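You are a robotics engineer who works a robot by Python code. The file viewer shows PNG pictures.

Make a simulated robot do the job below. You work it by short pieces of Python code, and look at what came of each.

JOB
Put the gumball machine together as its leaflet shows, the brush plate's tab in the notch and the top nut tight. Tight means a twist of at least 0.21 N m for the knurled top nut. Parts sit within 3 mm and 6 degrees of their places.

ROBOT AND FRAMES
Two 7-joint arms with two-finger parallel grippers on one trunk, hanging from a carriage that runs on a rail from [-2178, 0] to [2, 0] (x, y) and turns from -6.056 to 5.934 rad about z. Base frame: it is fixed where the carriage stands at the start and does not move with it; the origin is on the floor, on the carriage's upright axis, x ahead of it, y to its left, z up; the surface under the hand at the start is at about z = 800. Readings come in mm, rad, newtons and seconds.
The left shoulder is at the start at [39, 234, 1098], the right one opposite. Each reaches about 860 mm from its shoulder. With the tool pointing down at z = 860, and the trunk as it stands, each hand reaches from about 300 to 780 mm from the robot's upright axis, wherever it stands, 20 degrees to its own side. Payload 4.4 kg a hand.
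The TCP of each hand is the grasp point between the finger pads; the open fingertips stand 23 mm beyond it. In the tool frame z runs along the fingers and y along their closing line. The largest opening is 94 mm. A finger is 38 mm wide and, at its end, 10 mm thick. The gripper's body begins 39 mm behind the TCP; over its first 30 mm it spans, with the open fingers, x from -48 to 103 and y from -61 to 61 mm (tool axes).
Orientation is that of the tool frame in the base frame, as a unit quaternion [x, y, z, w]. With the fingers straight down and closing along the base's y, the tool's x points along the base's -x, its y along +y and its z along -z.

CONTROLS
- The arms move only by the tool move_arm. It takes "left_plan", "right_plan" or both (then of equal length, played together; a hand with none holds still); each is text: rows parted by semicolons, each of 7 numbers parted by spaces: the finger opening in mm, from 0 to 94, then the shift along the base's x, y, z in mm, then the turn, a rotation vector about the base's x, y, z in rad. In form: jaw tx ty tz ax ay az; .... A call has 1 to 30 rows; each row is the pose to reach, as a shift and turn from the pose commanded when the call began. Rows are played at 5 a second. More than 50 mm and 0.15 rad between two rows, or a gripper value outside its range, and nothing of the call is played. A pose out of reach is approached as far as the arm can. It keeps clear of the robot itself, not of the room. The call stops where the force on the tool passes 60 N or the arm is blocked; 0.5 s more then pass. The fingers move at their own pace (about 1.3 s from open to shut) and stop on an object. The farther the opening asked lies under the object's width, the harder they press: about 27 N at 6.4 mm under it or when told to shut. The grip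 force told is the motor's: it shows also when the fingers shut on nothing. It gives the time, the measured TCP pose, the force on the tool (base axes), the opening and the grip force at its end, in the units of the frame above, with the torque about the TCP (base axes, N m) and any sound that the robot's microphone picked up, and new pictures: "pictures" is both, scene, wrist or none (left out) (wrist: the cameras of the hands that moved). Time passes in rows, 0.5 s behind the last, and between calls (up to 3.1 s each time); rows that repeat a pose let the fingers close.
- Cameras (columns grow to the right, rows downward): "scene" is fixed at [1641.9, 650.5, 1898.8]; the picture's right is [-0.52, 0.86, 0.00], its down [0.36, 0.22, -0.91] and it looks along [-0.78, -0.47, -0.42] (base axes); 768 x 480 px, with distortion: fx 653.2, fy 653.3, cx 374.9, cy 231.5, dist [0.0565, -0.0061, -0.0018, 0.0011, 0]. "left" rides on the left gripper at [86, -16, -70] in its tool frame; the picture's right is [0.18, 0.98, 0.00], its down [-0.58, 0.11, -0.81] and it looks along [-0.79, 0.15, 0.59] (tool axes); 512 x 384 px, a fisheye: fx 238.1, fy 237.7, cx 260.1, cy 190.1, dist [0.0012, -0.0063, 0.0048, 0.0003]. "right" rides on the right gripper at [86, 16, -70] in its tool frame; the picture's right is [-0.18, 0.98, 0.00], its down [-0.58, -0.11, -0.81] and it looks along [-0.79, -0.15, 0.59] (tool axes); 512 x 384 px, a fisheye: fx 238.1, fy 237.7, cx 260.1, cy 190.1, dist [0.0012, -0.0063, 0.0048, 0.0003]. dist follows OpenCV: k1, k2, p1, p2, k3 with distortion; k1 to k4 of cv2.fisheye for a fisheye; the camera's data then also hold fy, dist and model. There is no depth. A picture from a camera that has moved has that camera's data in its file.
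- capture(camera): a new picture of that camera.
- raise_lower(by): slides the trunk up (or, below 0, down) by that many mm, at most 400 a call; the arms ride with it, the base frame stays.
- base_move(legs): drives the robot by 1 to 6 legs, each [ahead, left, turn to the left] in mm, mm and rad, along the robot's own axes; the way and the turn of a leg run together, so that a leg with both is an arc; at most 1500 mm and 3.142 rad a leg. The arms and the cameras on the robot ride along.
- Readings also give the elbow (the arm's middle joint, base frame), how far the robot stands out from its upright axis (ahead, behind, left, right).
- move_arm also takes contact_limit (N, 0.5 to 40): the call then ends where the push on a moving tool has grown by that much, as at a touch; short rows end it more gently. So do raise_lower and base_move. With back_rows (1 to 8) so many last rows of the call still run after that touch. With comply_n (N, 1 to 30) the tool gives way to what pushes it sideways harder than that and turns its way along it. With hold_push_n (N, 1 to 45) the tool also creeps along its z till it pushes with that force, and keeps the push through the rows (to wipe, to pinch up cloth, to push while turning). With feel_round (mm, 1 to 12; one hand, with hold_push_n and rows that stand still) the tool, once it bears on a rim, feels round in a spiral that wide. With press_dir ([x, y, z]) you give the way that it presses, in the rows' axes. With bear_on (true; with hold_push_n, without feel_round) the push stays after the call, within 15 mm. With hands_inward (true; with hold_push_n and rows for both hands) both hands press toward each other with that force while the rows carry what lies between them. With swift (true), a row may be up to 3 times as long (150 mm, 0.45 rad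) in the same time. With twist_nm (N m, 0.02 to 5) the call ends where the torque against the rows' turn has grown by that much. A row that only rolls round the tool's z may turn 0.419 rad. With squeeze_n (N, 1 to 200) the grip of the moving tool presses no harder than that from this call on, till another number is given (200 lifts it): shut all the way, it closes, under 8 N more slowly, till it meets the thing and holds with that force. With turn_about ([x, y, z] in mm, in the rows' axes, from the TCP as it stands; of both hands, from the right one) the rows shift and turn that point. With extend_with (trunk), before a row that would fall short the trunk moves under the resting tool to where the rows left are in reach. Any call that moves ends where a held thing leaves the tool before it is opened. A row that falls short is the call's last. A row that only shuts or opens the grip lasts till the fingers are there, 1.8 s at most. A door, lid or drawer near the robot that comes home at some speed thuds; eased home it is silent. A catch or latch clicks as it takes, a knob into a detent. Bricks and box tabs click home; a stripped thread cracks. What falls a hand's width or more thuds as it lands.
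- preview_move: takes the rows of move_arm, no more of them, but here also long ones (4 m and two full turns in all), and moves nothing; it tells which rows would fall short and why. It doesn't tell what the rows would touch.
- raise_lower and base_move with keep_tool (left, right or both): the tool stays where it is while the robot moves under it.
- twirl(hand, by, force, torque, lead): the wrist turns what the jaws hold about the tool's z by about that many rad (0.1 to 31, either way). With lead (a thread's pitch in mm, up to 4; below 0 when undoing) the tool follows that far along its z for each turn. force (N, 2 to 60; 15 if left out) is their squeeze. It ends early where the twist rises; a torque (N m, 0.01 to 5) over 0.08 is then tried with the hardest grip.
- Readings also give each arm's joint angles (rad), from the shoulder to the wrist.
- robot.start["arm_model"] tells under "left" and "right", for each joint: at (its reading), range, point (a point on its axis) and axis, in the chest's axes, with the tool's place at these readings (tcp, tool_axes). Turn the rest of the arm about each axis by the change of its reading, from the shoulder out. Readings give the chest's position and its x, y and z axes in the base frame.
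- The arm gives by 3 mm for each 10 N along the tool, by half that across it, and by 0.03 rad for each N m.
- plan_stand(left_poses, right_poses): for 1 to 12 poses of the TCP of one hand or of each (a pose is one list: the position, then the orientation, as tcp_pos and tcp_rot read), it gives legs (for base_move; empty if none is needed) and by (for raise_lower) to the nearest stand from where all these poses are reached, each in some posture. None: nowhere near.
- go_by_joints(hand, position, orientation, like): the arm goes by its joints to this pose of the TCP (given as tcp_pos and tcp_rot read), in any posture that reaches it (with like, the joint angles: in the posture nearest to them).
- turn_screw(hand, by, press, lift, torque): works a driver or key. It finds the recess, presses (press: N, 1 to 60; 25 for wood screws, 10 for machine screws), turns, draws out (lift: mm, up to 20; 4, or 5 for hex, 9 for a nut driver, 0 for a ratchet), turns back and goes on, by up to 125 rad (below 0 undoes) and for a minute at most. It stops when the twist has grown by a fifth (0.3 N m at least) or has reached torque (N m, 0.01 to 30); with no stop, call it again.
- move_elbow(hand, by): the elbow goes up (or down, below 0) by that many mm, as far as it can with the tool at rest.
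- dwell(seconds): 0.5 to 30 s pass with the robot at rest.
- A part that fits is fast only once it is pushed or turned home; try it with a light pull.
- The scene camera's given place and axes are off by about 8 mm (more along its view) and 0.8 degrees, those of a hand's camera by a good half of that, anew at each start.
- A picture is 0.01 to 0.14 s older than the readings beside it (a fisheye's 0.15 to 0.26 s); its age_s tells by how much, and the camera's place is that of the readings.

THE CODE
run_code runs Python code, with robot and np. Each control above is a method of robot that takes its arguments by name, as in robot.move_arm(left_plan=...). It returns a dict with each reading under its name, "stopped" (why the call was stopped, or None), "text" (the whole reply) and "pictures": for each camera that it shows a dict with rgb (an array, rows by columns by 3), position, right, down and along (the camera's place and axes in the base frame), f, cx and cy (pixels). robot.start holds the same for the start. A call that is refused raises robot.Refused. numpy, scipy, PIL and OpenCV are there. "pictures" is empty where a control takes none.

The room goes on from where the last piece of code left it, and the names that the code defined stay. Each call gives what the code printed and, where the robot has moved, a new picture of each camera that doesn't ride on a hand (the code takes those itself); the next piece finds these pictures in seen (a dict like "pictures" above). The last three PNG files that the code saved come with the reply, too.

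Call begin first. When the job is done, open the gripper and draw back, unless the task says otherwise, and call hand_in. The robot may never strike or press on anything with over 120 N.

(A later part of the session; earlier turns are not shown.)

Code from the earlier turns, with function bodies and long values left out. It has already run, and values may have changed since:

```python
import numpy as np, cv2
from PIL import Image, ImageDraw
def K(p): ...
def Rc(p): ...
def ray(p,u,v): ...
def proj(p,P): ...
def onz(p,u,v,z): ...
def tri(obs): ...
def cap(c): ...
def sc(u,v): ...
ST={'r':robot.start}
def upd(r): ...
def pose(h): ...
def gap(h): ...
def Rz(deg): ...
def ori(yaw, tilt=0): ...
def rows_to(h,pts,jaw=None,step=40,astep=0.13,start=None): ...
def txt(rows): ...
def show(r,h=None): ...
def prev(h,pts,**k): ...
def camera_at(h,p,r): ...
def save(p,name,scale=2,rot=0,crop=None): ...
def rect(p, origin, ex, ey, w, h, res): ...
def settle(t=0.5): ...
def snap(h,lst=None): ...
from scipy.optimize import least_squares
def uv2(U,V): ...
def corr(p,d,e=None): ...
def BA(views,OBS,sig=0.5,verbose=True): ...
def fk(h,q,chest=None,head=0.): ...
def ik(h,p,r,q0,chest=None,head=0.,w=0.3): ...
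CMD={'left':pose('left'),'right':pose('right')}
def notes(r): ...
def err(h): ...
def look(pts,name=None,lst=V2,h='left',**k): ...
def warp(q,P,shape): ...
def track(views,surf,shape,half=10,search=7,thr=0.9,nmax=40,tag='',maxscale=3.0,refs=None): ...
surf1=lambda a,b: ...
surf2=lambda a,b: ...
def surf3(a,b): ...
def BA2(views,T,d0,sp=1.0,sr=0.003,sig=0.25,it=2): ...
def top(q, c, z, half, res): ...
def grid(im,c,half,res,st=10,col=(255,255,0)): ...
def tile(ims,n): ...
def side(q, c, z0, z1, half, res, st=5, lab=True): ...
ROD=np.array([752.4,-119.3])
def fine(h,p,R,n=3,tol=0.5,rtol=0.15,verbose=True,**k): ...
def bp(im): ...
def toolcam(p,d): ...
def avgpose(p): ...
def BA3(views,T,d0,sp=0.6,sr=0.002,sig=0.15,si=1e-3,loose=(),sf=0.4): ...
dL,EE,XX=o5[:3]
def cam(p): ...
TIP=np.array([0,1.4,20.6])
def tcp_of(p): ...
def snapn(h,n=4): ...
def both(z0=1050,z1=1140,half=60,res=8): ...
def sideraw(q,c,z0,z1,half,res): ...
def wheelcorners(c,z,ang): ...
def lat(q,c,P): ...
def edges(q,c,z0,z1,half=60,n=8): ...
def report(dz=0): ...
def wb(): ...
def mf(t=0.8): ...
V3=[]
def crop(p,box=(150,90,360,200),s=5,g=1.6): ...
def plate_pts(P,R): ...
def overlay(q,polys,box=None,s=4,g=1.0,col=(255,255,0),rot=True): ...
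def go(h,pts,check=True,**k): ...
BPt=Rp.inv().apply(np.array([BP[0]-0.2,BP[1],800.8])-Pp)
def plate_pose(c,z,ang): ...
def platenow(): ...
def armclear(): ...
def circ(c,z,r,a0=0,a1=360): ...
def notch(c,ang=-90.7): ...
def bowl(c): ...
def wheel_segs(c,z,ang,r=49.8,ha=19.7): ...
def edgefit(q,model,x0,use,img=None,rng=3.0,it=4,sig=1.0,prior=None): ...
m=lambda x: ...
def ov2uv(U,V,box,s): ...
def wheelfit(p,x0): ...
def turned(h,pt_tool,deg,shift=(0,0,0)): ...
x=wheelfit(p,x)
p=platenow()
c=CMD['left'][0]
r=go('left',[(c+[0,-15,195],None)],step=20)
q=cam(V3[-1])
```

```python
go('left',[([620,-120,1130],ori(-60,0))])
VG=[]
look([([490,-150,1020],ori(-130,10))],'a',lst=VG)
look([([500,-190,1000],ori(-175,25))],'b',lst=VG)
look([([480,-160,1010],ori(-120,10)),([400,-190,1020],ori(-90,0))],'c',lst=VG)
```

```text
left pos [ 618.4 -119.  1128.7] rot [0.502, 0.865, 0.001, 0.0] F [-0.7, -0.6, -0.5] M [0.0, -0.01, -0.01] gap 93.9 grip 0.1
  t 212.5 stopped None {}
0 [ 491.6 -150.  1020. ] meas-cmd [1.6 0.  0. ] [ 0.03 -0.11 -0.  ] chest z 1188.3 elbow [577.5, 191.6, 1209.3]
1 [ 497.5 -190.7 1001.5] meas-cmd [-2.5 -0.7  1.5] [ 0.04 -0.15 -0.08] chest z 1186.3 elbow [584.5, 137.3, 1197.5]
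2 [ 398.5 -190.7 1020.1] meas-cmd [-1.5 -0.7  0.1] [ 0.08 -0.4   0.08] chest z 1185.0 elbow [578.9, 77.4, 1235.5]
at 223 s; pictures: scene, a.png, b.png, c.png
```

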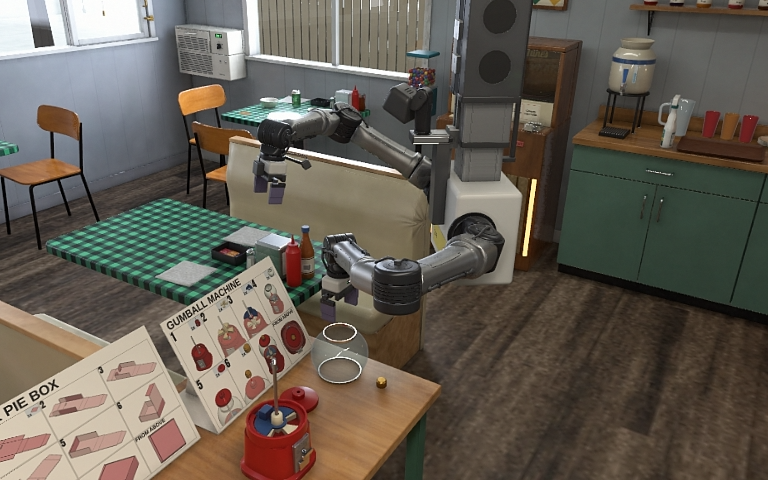

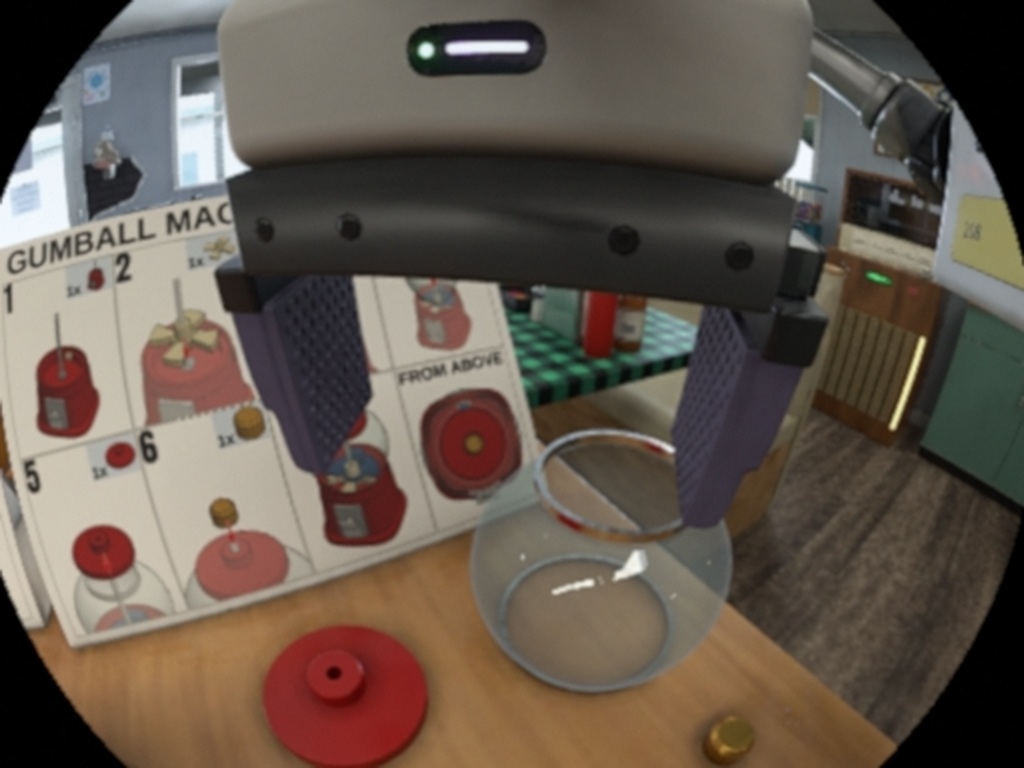

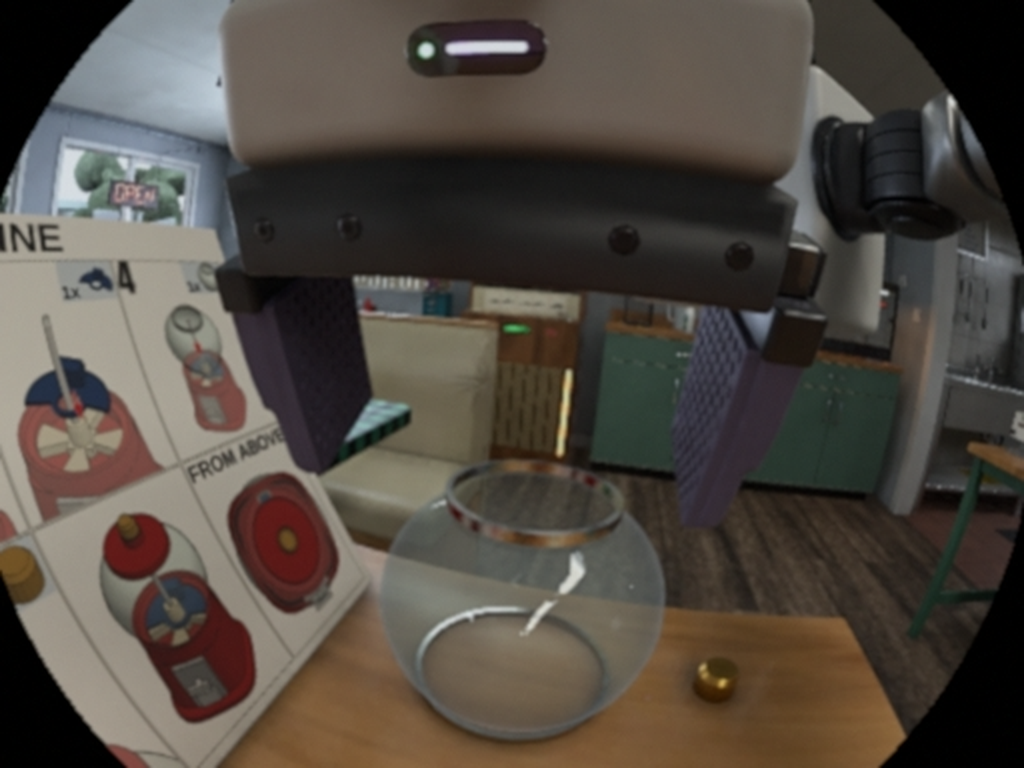

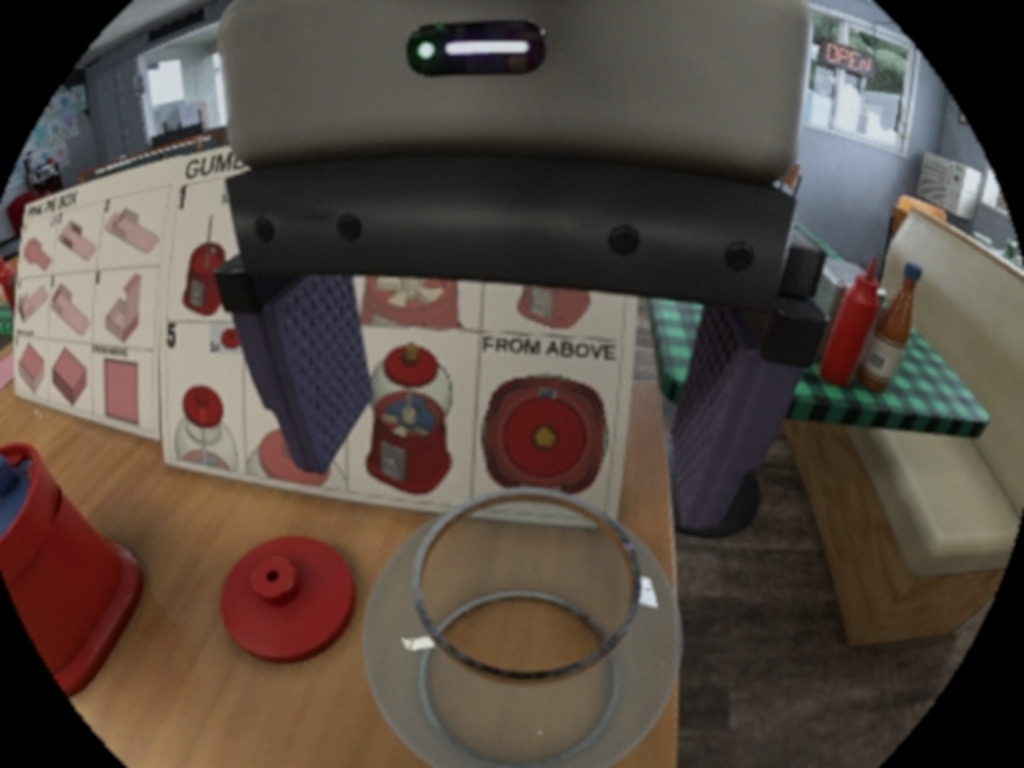

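```python
QG=[cam(p) for p in VG]
def fitcirc(obs,x0):
    def f(x):
        out=[]
        for q,pts in obs:
            C=proj(q,np.c_[x[0]+x[3]*np.cos(np.linspace(0,2*np.pi,1441)),x[1]+x[3]*np.sin(np.linspace(0,2*np.pi,1441)),np.full(1441,x[2])]); cc=proj(q,x[:3])[0]
            for U,V in pts:
                u=np.array(uv2(U,V)); d=np.linalg.norm(C-u,axis=1); j=min(max(d.argmin(),1),1439); t=C[j+1]-C[j-1]; t/=np.linalg.norm(t)
                out.append(t[0]*(u-C[j])[1]-t[1]*(u-C[j])[0])
        return np.array(out)
    s=least_squares(f,x0,diff_step=1e-4); return s.x,np.sqrt(np.mean(s.fun**2))
print('top',fitcirc([(QG[0],[(537,478),(560,444),(610,433),(660,446),(575,523),(640,537)]),(QG[1],[(448,495),(520,466),(622,512),(545,540),(480,525)]),(QG[2],[(417,585),(525,493),(637,585),(527,675),(445,520),(608,520),(450,650),(605,650)])],[388,-187,925,42]))
print('bot',fitcirc([(QG[0],[(502,612),(580,559),(671,630),(595,686)]),(QG[1],[(419,665),(510,610),(604,675),(520,735)]),(QG[2],[(424,685),(520,596),(617,685)])],[388,-187,803,55]))
GC=np.array([388,-187.])
Image.fromarray(tile([side(q,GC,780,960,90,3.6,10) for q in (QG[1],cam(VG[0]))],2)).save('a.png')
```

```text
top (array([ 392.56, -196.67,  926.04,   43.98]), np.float64(0.739378305299259))
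bot (array([ 391.45, -196.64,  804.92,   57.87]), np.float64(0.8852397265509533))
at 223 s; pictures: a.png
```

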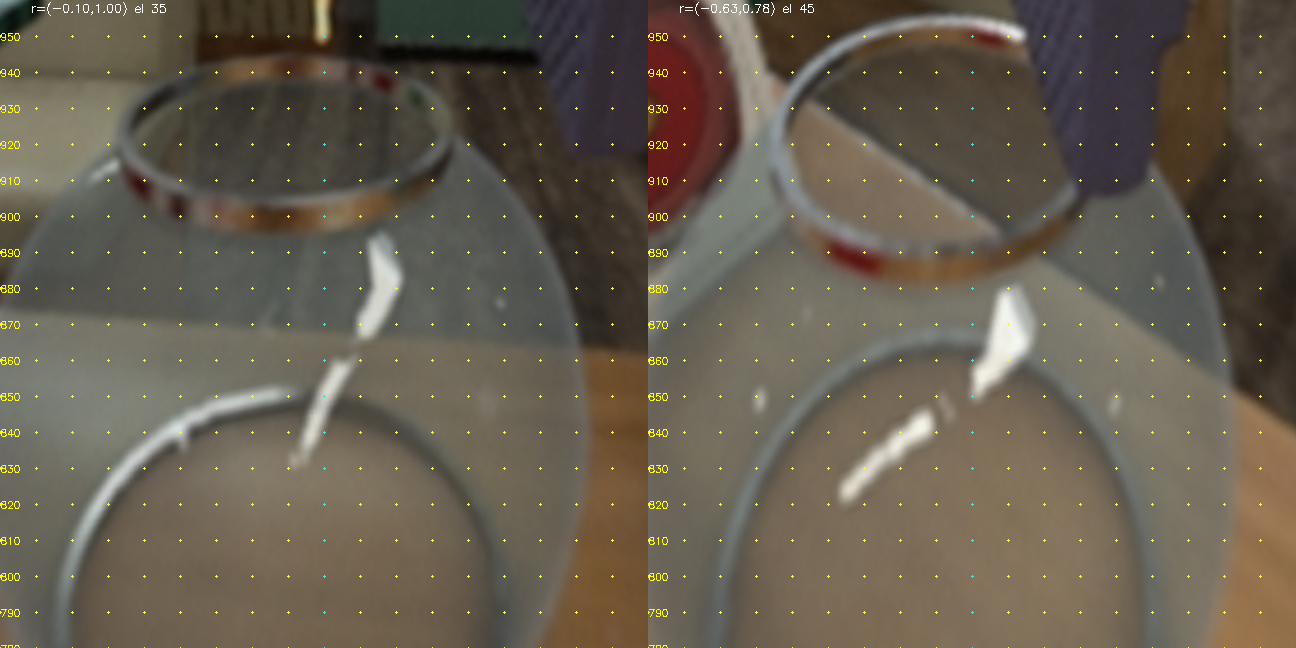

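```python
GC=np.array([392.3,-196.7])
r=upd(robot.raise_lower(by=65)); notes(r); settle(); 
CMD['left']=(CMD['left'][0]+[0,0,65],CMD['left'][1]); CMD['right']=pose('right'); print(err('left'),ST['r']['chest position'])
Rg=ori(-90,0)
Pg=np.array([*GC,928.])-Rg.apply(TIP); print(Pg)
prev('left',[(Pg-[0,0,6],Rg),(Pg+[0,0,60],Rg),([480,-180,1150],Rg),([600,-150,1260],Rg),([752,-119,1260],Rg),([752,-119,1055],Rg)],start=CMD['left'])
go('left',[(Pg+[0,0,40],Rg),(Pg+[0,0,8],Rg)],step=15,hold=2); settle()
p=snapn('left'); print(tcp_of(p)[0],err('left')); save(p,'a',2,180)
q=cam(p); Image.fromarray(grid(top(q,GC,928,65,8),GC,65,8)).save('b.png')
```

```text
(array([-1.2, -1.1,  0. ]), array([ 0.08, -0.4 ,  0.08])) [-2.1, 0.3, 1251.1]
[ 390.9 -196.7  948.6]
every row is in reach
left pos [ 389.8 -196.4  957.3] rot [0.707, 0.708, 0.003, 0.002] F [-0.4, 0.3, -0.1] M [0.0, -0.03, 0.01] gap 93.9 grip 0.1
  t 227.1 stopped None {}
[ 389.65 -195.65  957.2 ] (array([-1.1,  0.3,  1. ]), array([ 0.08, -0.4 ,  0.08]))
at 228 s; pictures: scene, a.png, b.png
```

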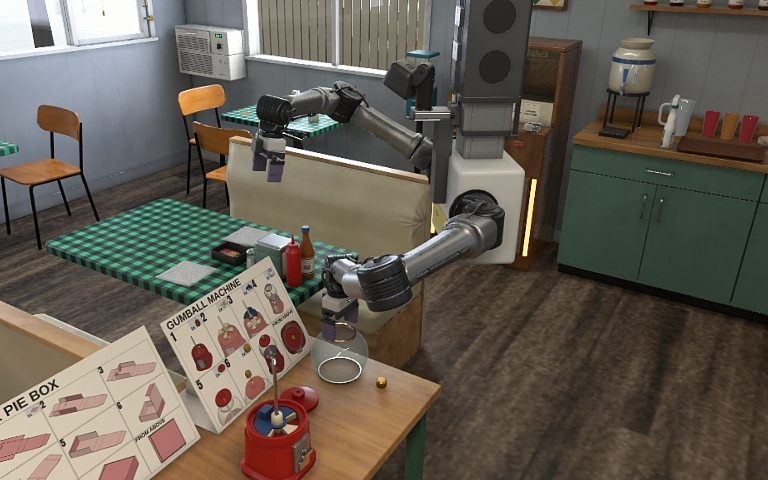

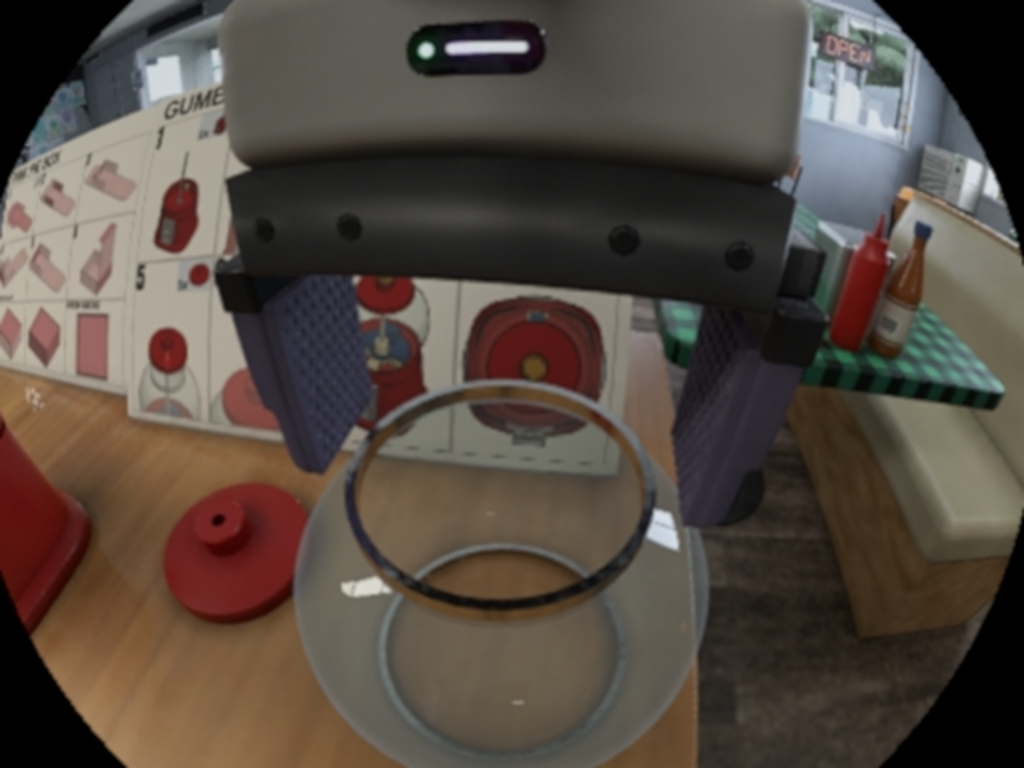

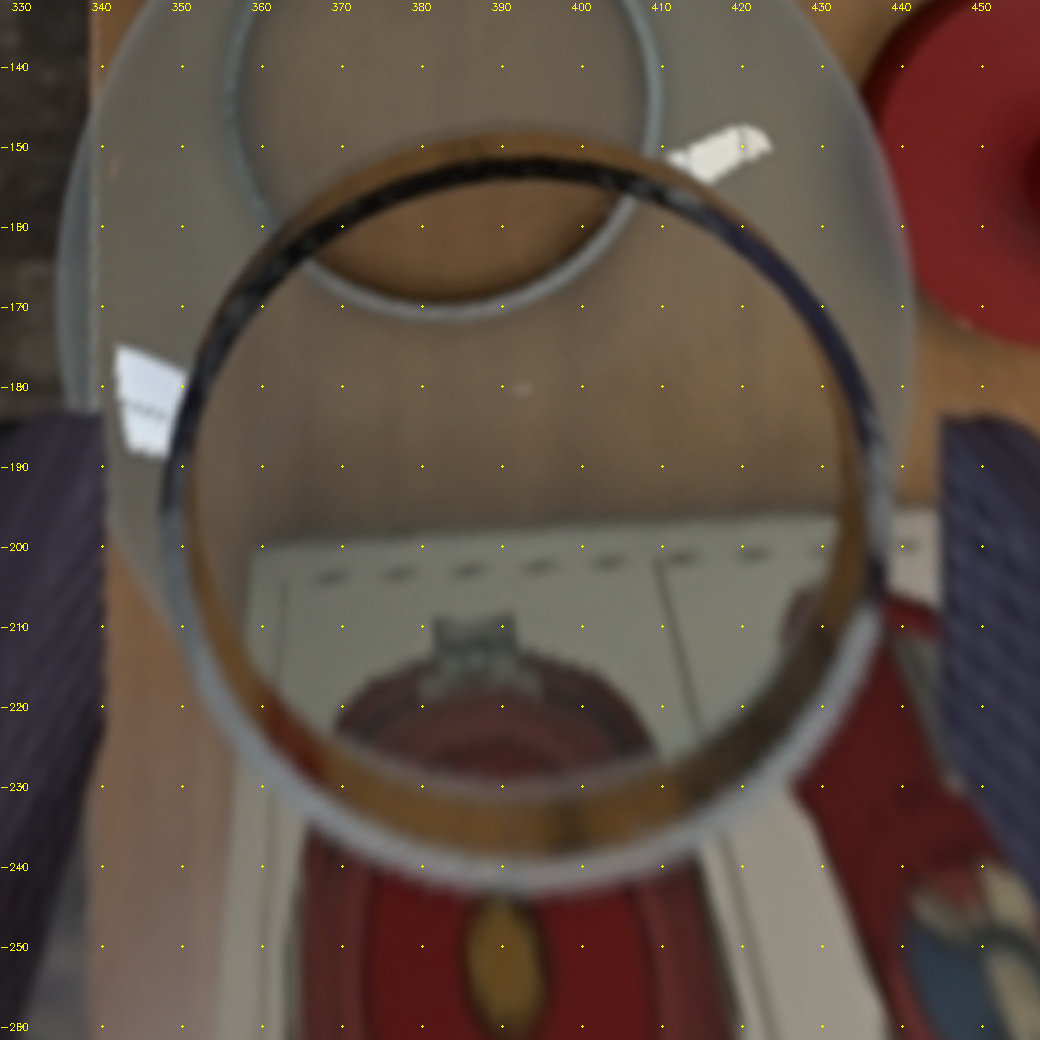

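```python
go('left',[(CMD['left'][0]+[2.2,-1.4,-6.5],None)],step=3,hold=3,contact_limit=2.5); settle()
p=snapn('left'); print(tcp_of(p)[0],err('left'))
q=cam(p); Image.fromarray(grid(top(q,GC,928,65,8),GC,65,8)).save('b.png')
```

```text
left pos [ 391.5 -197.8  950. ] rot [0.707, 0.708, 0.003, 0.002] F [0.6, 1.2, 0.3] M [0.02, -0.01, -0.02] gap 93.9 grip 0.0
  t 229.0 stopped None {}
[ 391.26 -198.1   949.89] (array([-1.6,  0.3,  0. ]), array([ 0.08, -0.4 ,  0.08]))
at 230 s; pictures: scene, b.png
```

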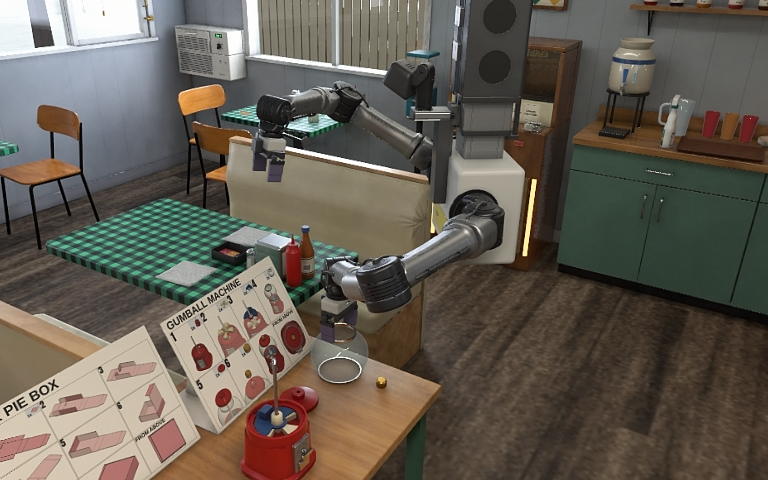

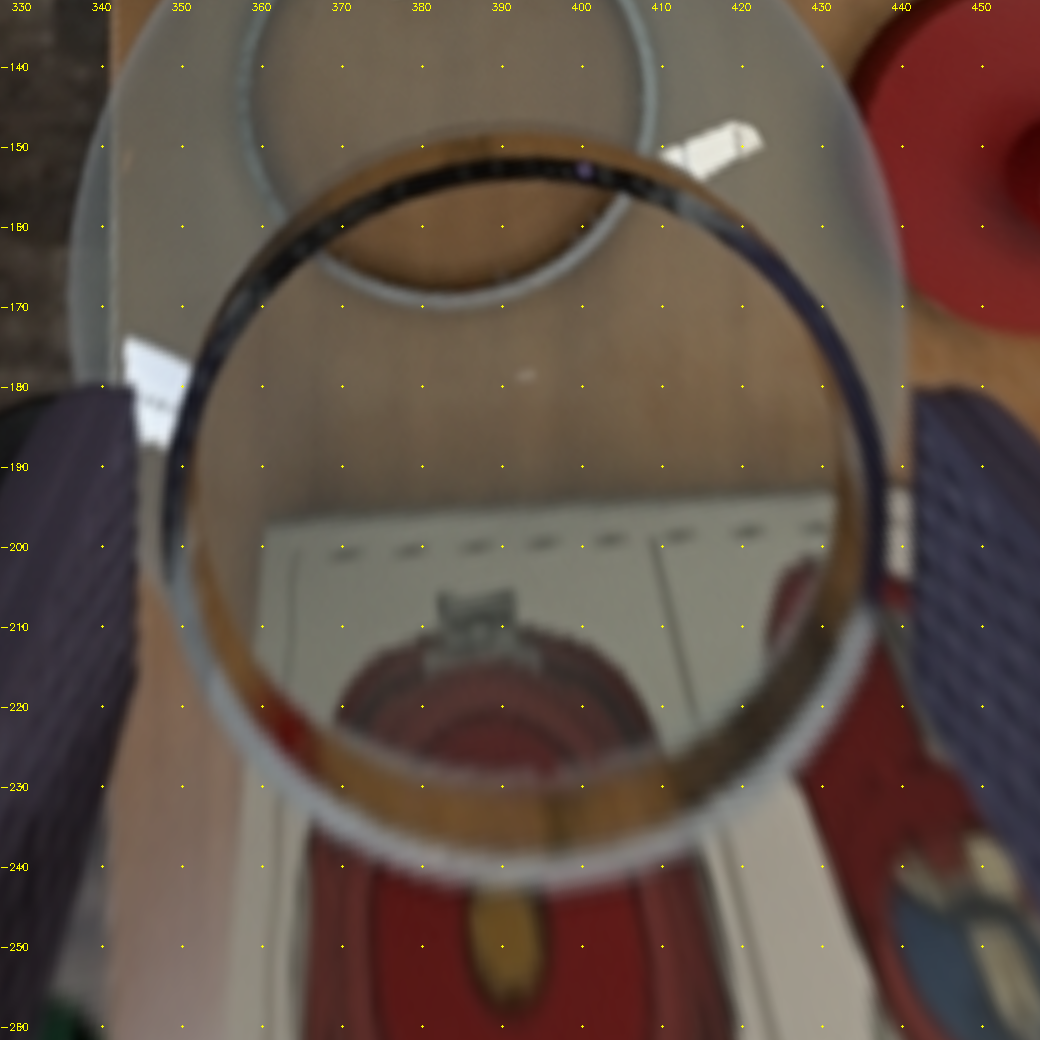

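```python
r=go('left',[(CMD['left'][0]+[0,0.7,-14],None)],step=0.8,contact_limit=2); print(mf(),ST['r']['left_moment'])
p=snapn('left'); print(tcp_of(p)[0]); save(p,'a',2,180)
q=cam(p); Image.fromarray(grid(top(q,GC,928,65,8),GC,65,8)).save('b.png')
```

```text
(cmd reset)
left pos [ 391.2 -199.1  940.1] rot [0.707, 0.708, 0.003, 0.002] F [-0.5, 1.1, -0.2] M [0.04, 0.01, 0.02] gap 93.9 grip 0.0
  t 233.3 stopped stopped in row 16 (left hand): the force on the tool changed by as much as was asked; the commanded pose now lies on the row's line, as far along as the tool got {}
  >> stopped in row 16 (left hand): the force on the tool changed by as much as was asked; the commanded pose now lies on the row's line, as far along as the tool got
[ 0.14 -0.21  0.25] [-0.02, 0.02, 0.04]
[ 391.69 -196.89  940.  ]
at 234 s; pictures: scene, a.png, b.png
```

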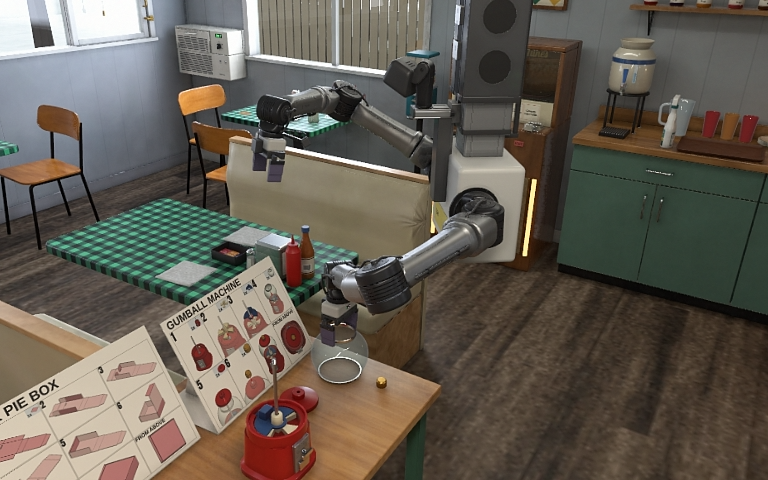

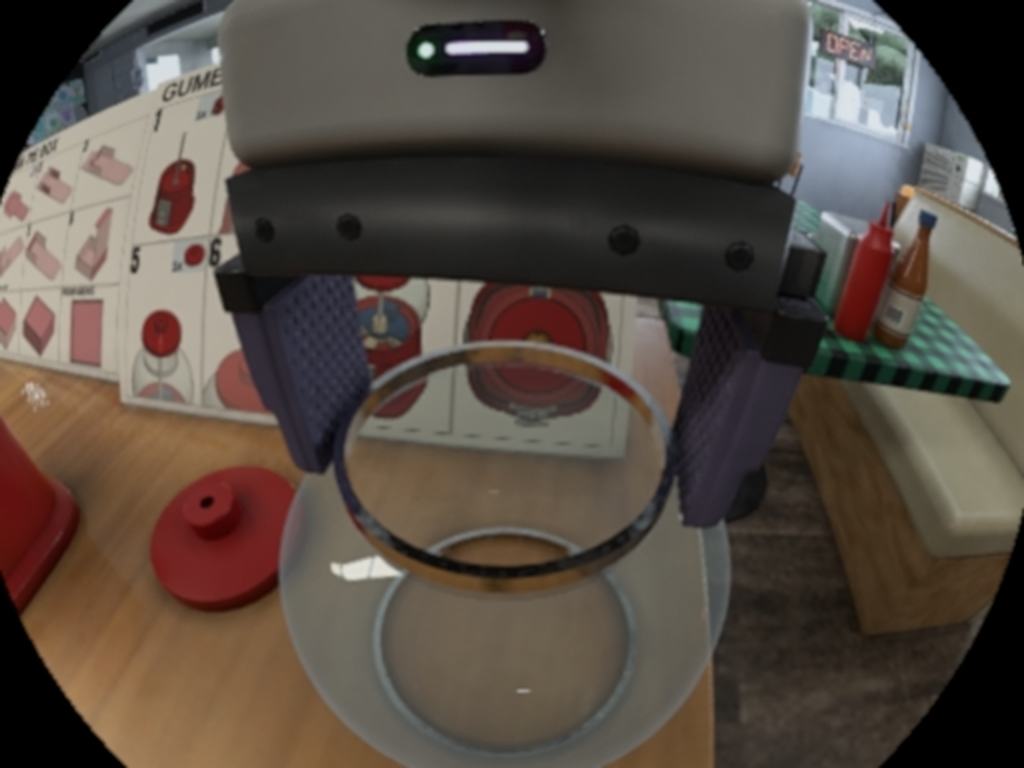

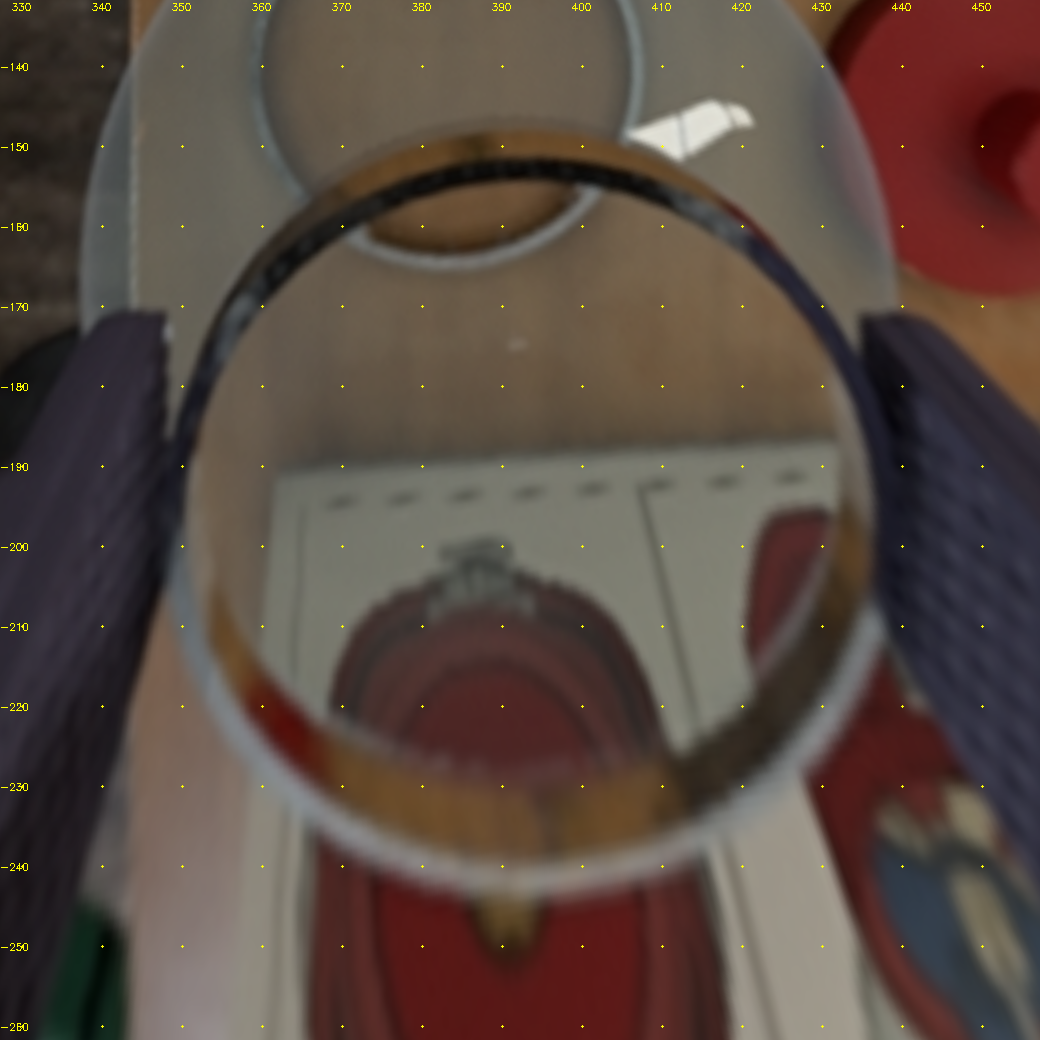

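```python
go('left',[(CMD['left'][0]+[0,0,1.8],None)],hold=2,quiet=True)
r=go('left',[(CMD['left'][0],None)],jaw=0,squeeze_n=200,hold=6); print(mf())
pg0=snapn('left'); Pp,Rp=tcp_of(pg0); Rcg=CMD['left'][1]; print(Pp)
r=go('left',[(CMD['left'][0]+[0,0,6],None)],step=1.5,hold=2); print(mf(1.0),ST['r']['left_moment'])
pg1=snapn('left'); print(tcp_of(pg1)[0])
print(mf(10.0),ST['r']['left_finger_gap'],ST['r']['left_finger_force'])
pg2=snapn('left')
def ringview(p):
    q=toolcam(p,dL); return np.ascontiguousarray(rect(q,[60,60,14],[0,-1,0],[-1,0,0],120,120,4)[::-1])
Image.fromarray(np.hstack([ringview(x) for x in (pg0,pg1,pg2)])).save('b.png')
def shift(a,b,box):
    A,B=[cv2.cvtColor(x['rgb'],cv2.COLOR_RGB2GRAY).astype(np.float32)[box[1]:box[3],box[0]:box[2]] for x in (a,b)]
    W=np.eye(2,3,dtype=np.float32); cc,W=cv2.findTransformECC(A,B,W,cv2.MOTION_TRANSLATION); return W[:,2],round(cc,3)
print('near ring',shift(pg0,pg1,(225,85,295,108)),shift(pg1,pg2,(225,85,295,108)))
```

```text
left pos [ 392.4 -197.8  941.8] rot [0.706, 0.708, 0.001, 0.001] F [0.2, 0.5, -0.6] M [-0.01, 0.08, 0.01] gap 89.6 grip 26.8
  t 236.8 stopped None {}
[ 0.45  0.05 -0.3 ]
[ 392.24 -198.25  941.25]
left pos [ 392.9 -197.   946.7] rot [0.706, 0.708, 0.002, 0.002] F [0.3, -0.7, -1.1] M [-0.02, 0.0, 0.01] gap 89.6 grip 26.6
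  t 239.0 stopped None {}
[-0.01 -0.25 -1.8 ] [0.03, 0.04, 0.0]
[ 392.72 -196.98  946.77]
[-0.09  0.   -2.15] 89.6 26.9
near ring (array([-0.23,  0.07], dtype=float32), 0.968) (array([ 0.03, -0.01], dtype=float32), 0.999)
at 250 s; pictures: scene, b.png
```

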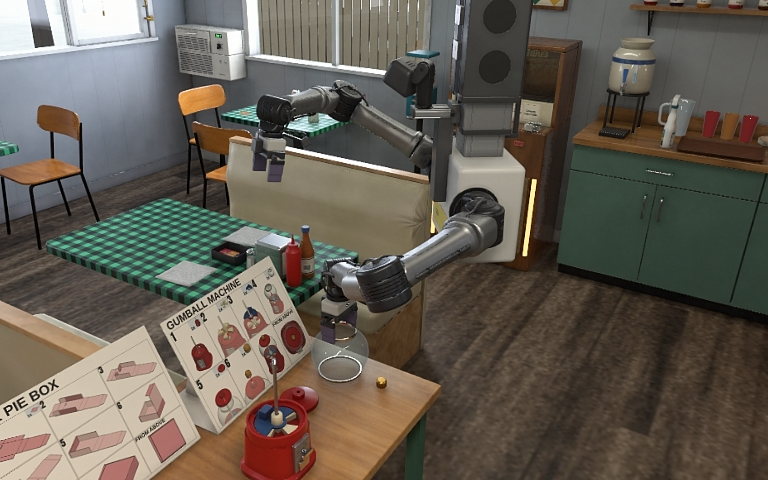

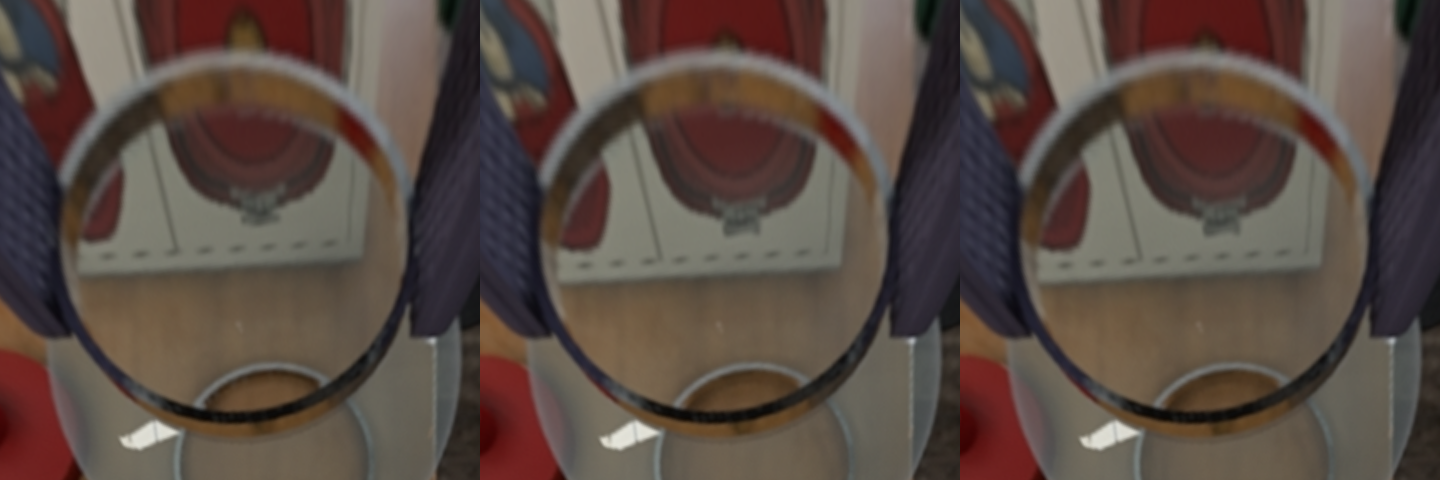

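```python
GBt=Rp.inv().apply(np.array([393.0,-197.2,801.])-Pp); print(GBt)
r=go('left',[([395,-197,1000],None),([450,-185,1080],None),([540,-165,1180],None)],step=14); assert not r['stopped']
r=go('left',[([600,-150,1255],None),(np.array([751.7,-119.4,1115])-Rcg.apply(GBt),Rcg)],step=14,hold=2); assert not r['stopped']
print(mf(1.0)); p=snapn('left'); print('near ring',shift(pg1,p,(225,85,295,108)))
P_,R_=tcp_of(p); print('globe bottom',P_+R_.apply(GBt)); save(p,'a',2,180)
```

```text
[  1.14   0.41 140.25]
left pos [ 540.3 -161.9 1180.4] rot [0.707, 0.708, 0.001, 0.001] F [0.2, -0.1, -2.6] M [0.01, 0.01, -0.04] gap 89.6 grip 26.7
  t 254.5 stopped None {}
left pos [ 749.5 -120.  1252.9] rot [0.707, 0.708, 0.002, 0.002] F [0.1, 0.9, -1.7] M [0.0, -0.04, 0.01] gap 89.6 grip 26.7
  t 258.6 stopped None {}
[-0.01  0.02 -2.  ]
near ring (array([ 0.37, -1.02], dtype=float32), 0.671)
globe bottom [ 751.16 -118.73 1113.22]
at 260 s; pictures: scene, a.png
```

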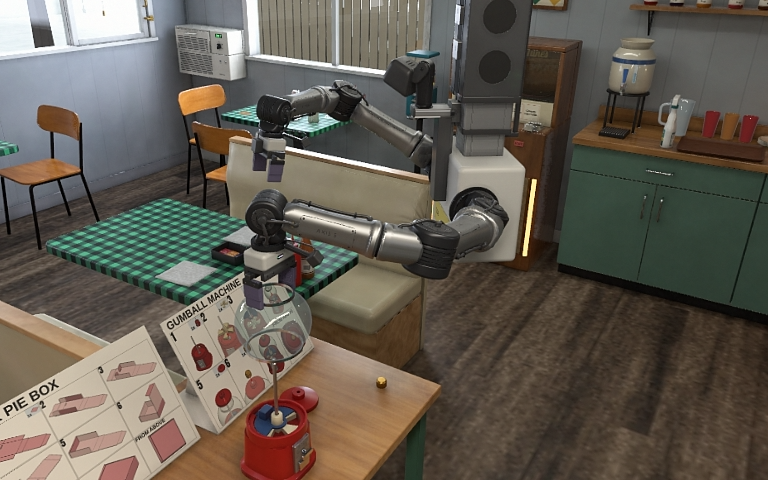

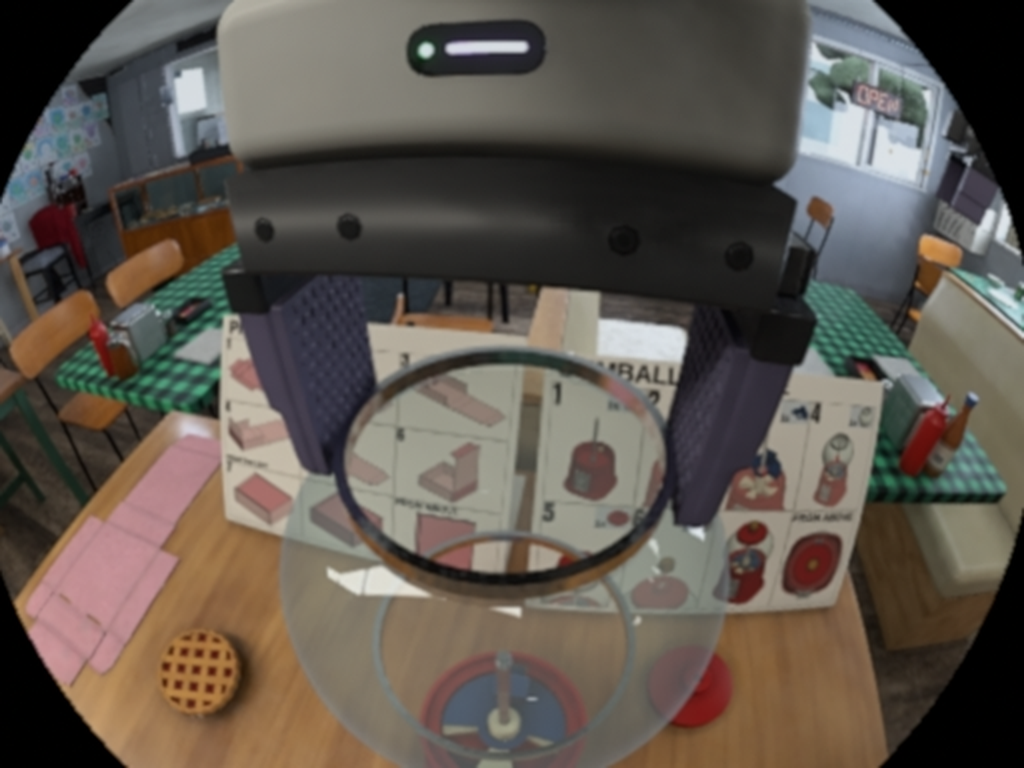

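```python
r=go('left',[(CMD['left'][0]+[0.5,-0.5,-110],None)],step=5,contact_limit=3); assert not r['stopped']
r=go('left',[(CMD['left'][0]+[0,0,-64],None)],step=4,hold=2,contact_limit=3); print(mf())
p=snapn('left'); P_,R_=tcp_of(p); gb=P_+R_.apply(GBt); print('globe bottom',gb); save(p,'a',2,180)
q=cam(p)
Image.fromarray(np.hstack([grid(top(q,ROD,gb[2]+4,75,4.5),ROD,75,4.5),grid(top(q,ROD,928,75,4.5),ROD,75,4.5)])).save('b.png')
save(cap('scene'),'c',6,0,(210,320,350,480))
```

```text
left pos [ 752.  -118.9 1145.5] rot [0.707, 0.708, 0.002, 0.002] F [0.1, -0.5, -1.7] M [0.01, 0.01, 0.0] gap 89.6 grip 27.1
  t 264.6 stopped None {}
left pos [ 752.7 -120.7 1082.3] rot [0.707, 0.708, 0.002, 0.002] F [0.0, 0.3, -2.2] M [0.0, -0.01, 0.01] gap 89.6 grip 26.7
  t 268.4 stopped None {}
[-0.13  0.04 -1.82]
globe bottom [ 753.03 -119.03  941.19]
at 269 s; pictures: scene, a.png, b.png, c.png
```

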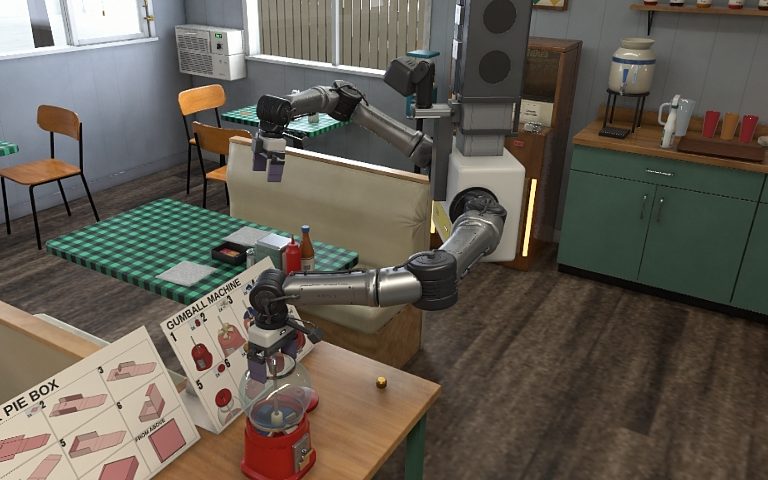

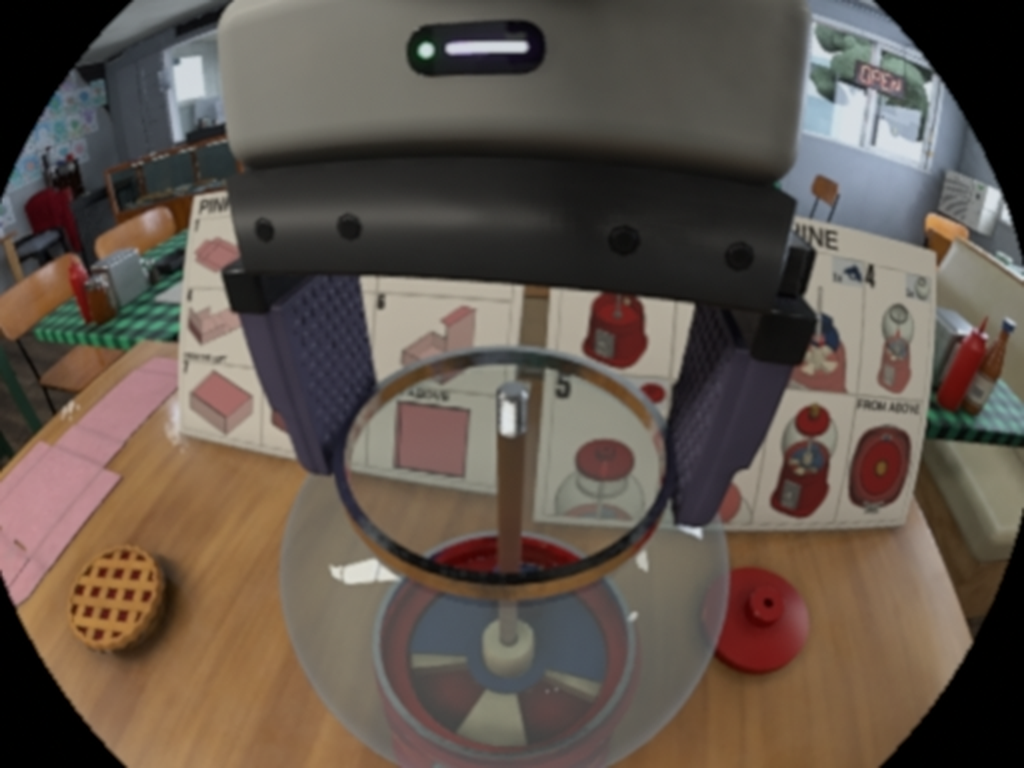

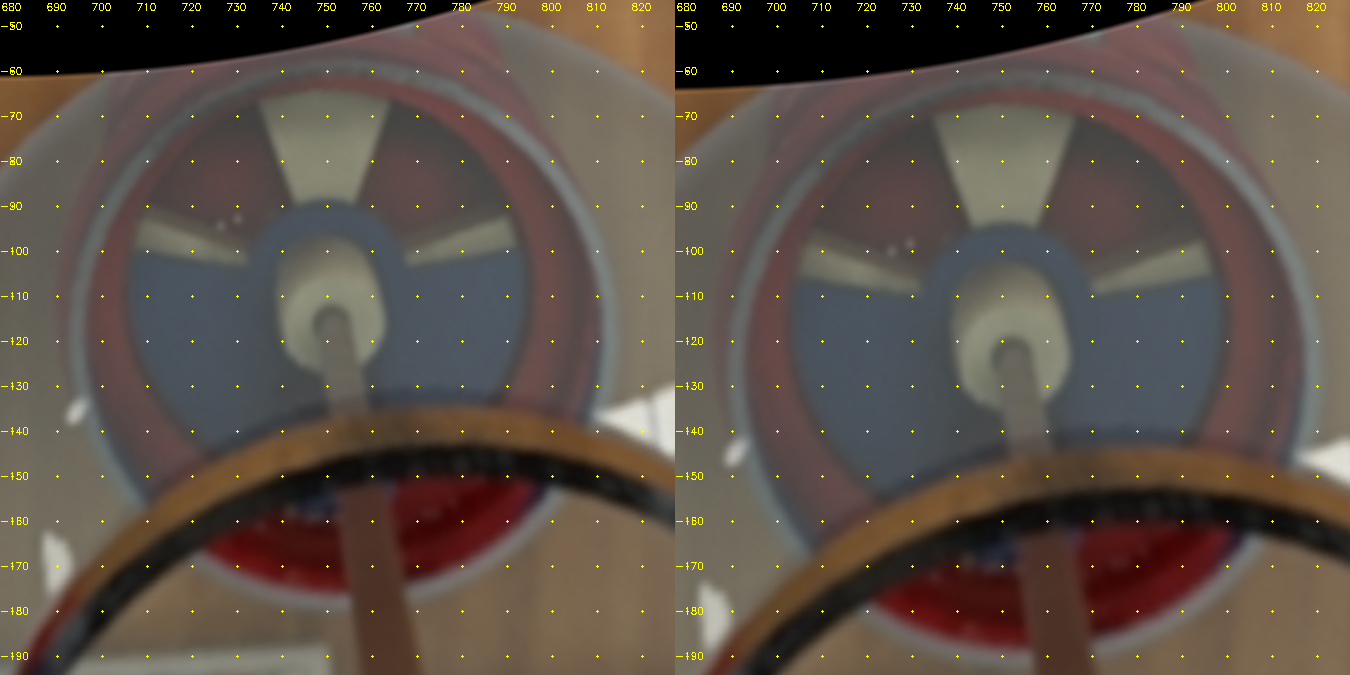

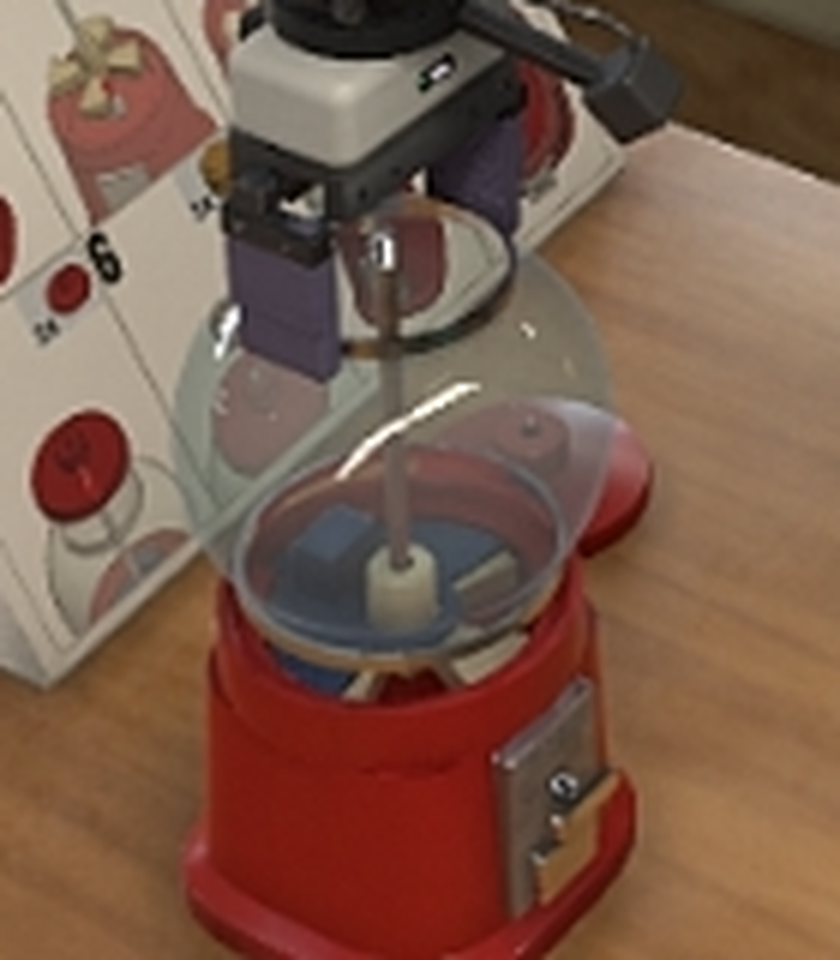

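```python
r=go('left',[(CMD['left'][0]+[-2.0,-1.0,-7],None)],step=2,hold=2,contact_limit=3); print(mf())
p=snapn('left'); P_,R_=tcp_of(p); gb=P_+R_.apply(GBt); print('globe bottom',gb)
q=cam(p); im1=grid(top(q,ROD,938,75,4.5),ROD,75,4.5)
r=go('left',[(CMD['left'][0]+[0,0,-20],None)],step=1,contact_limit=3); print(mf(),ST['r']['left_moment'])
p=snapn('left'); P_,R_=tcp_of(p); gb=P_+R_.apply(GBt); print('globe bottom',gb)
q=cam(p)
Image.fromarray(np.hstack([im1,grid(top(q,ROD,gb[2]+5,75,4.5),ROD,75,4.5)])).save('b.png')
save(cap('scene'),'c',6,0,(210,320,350,480))
```

```text
left pos [ 750.7 -119.9 1074.4] rot [0.707, 0.708, 0.001, 0.001] F [0.1, -0.6, -1.9] M [-0.01, 0.02, 0.05] gap 89.6 grip 26.9
  t 270.6 stopped None {}
[-0.03 -0.17 -2.04]
globe bottom [ 750.47 -118.65  933.58]
  (cmd reset)
left pos [ 750.7 -121.  1060.5] rot [0.706, 0.708, 0.001, 0.002] F [-0.1, -0.6, -2.1] M [-0.05, -0.04, 0.02] gap 89.6 grip 26.6
  t 275.4 stopped stopped in row 17 (left hand): the force on the tool changed by as much as was asked; the commanded pose now lies on the row's line, as far along as the tool got {}
  >> stopped in row 17 (left hand): the force on the tool changed by as much as was asked; the commanded pose now lies on the row's line, as far along as the tool got
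[ 0.16 -0.2  -2.16] [-0.03, -0.01, 0.03]
globe bottom [ 751.89 -119.65  919.91]
at 276 s; pictures: scene, b.png, c.png
```

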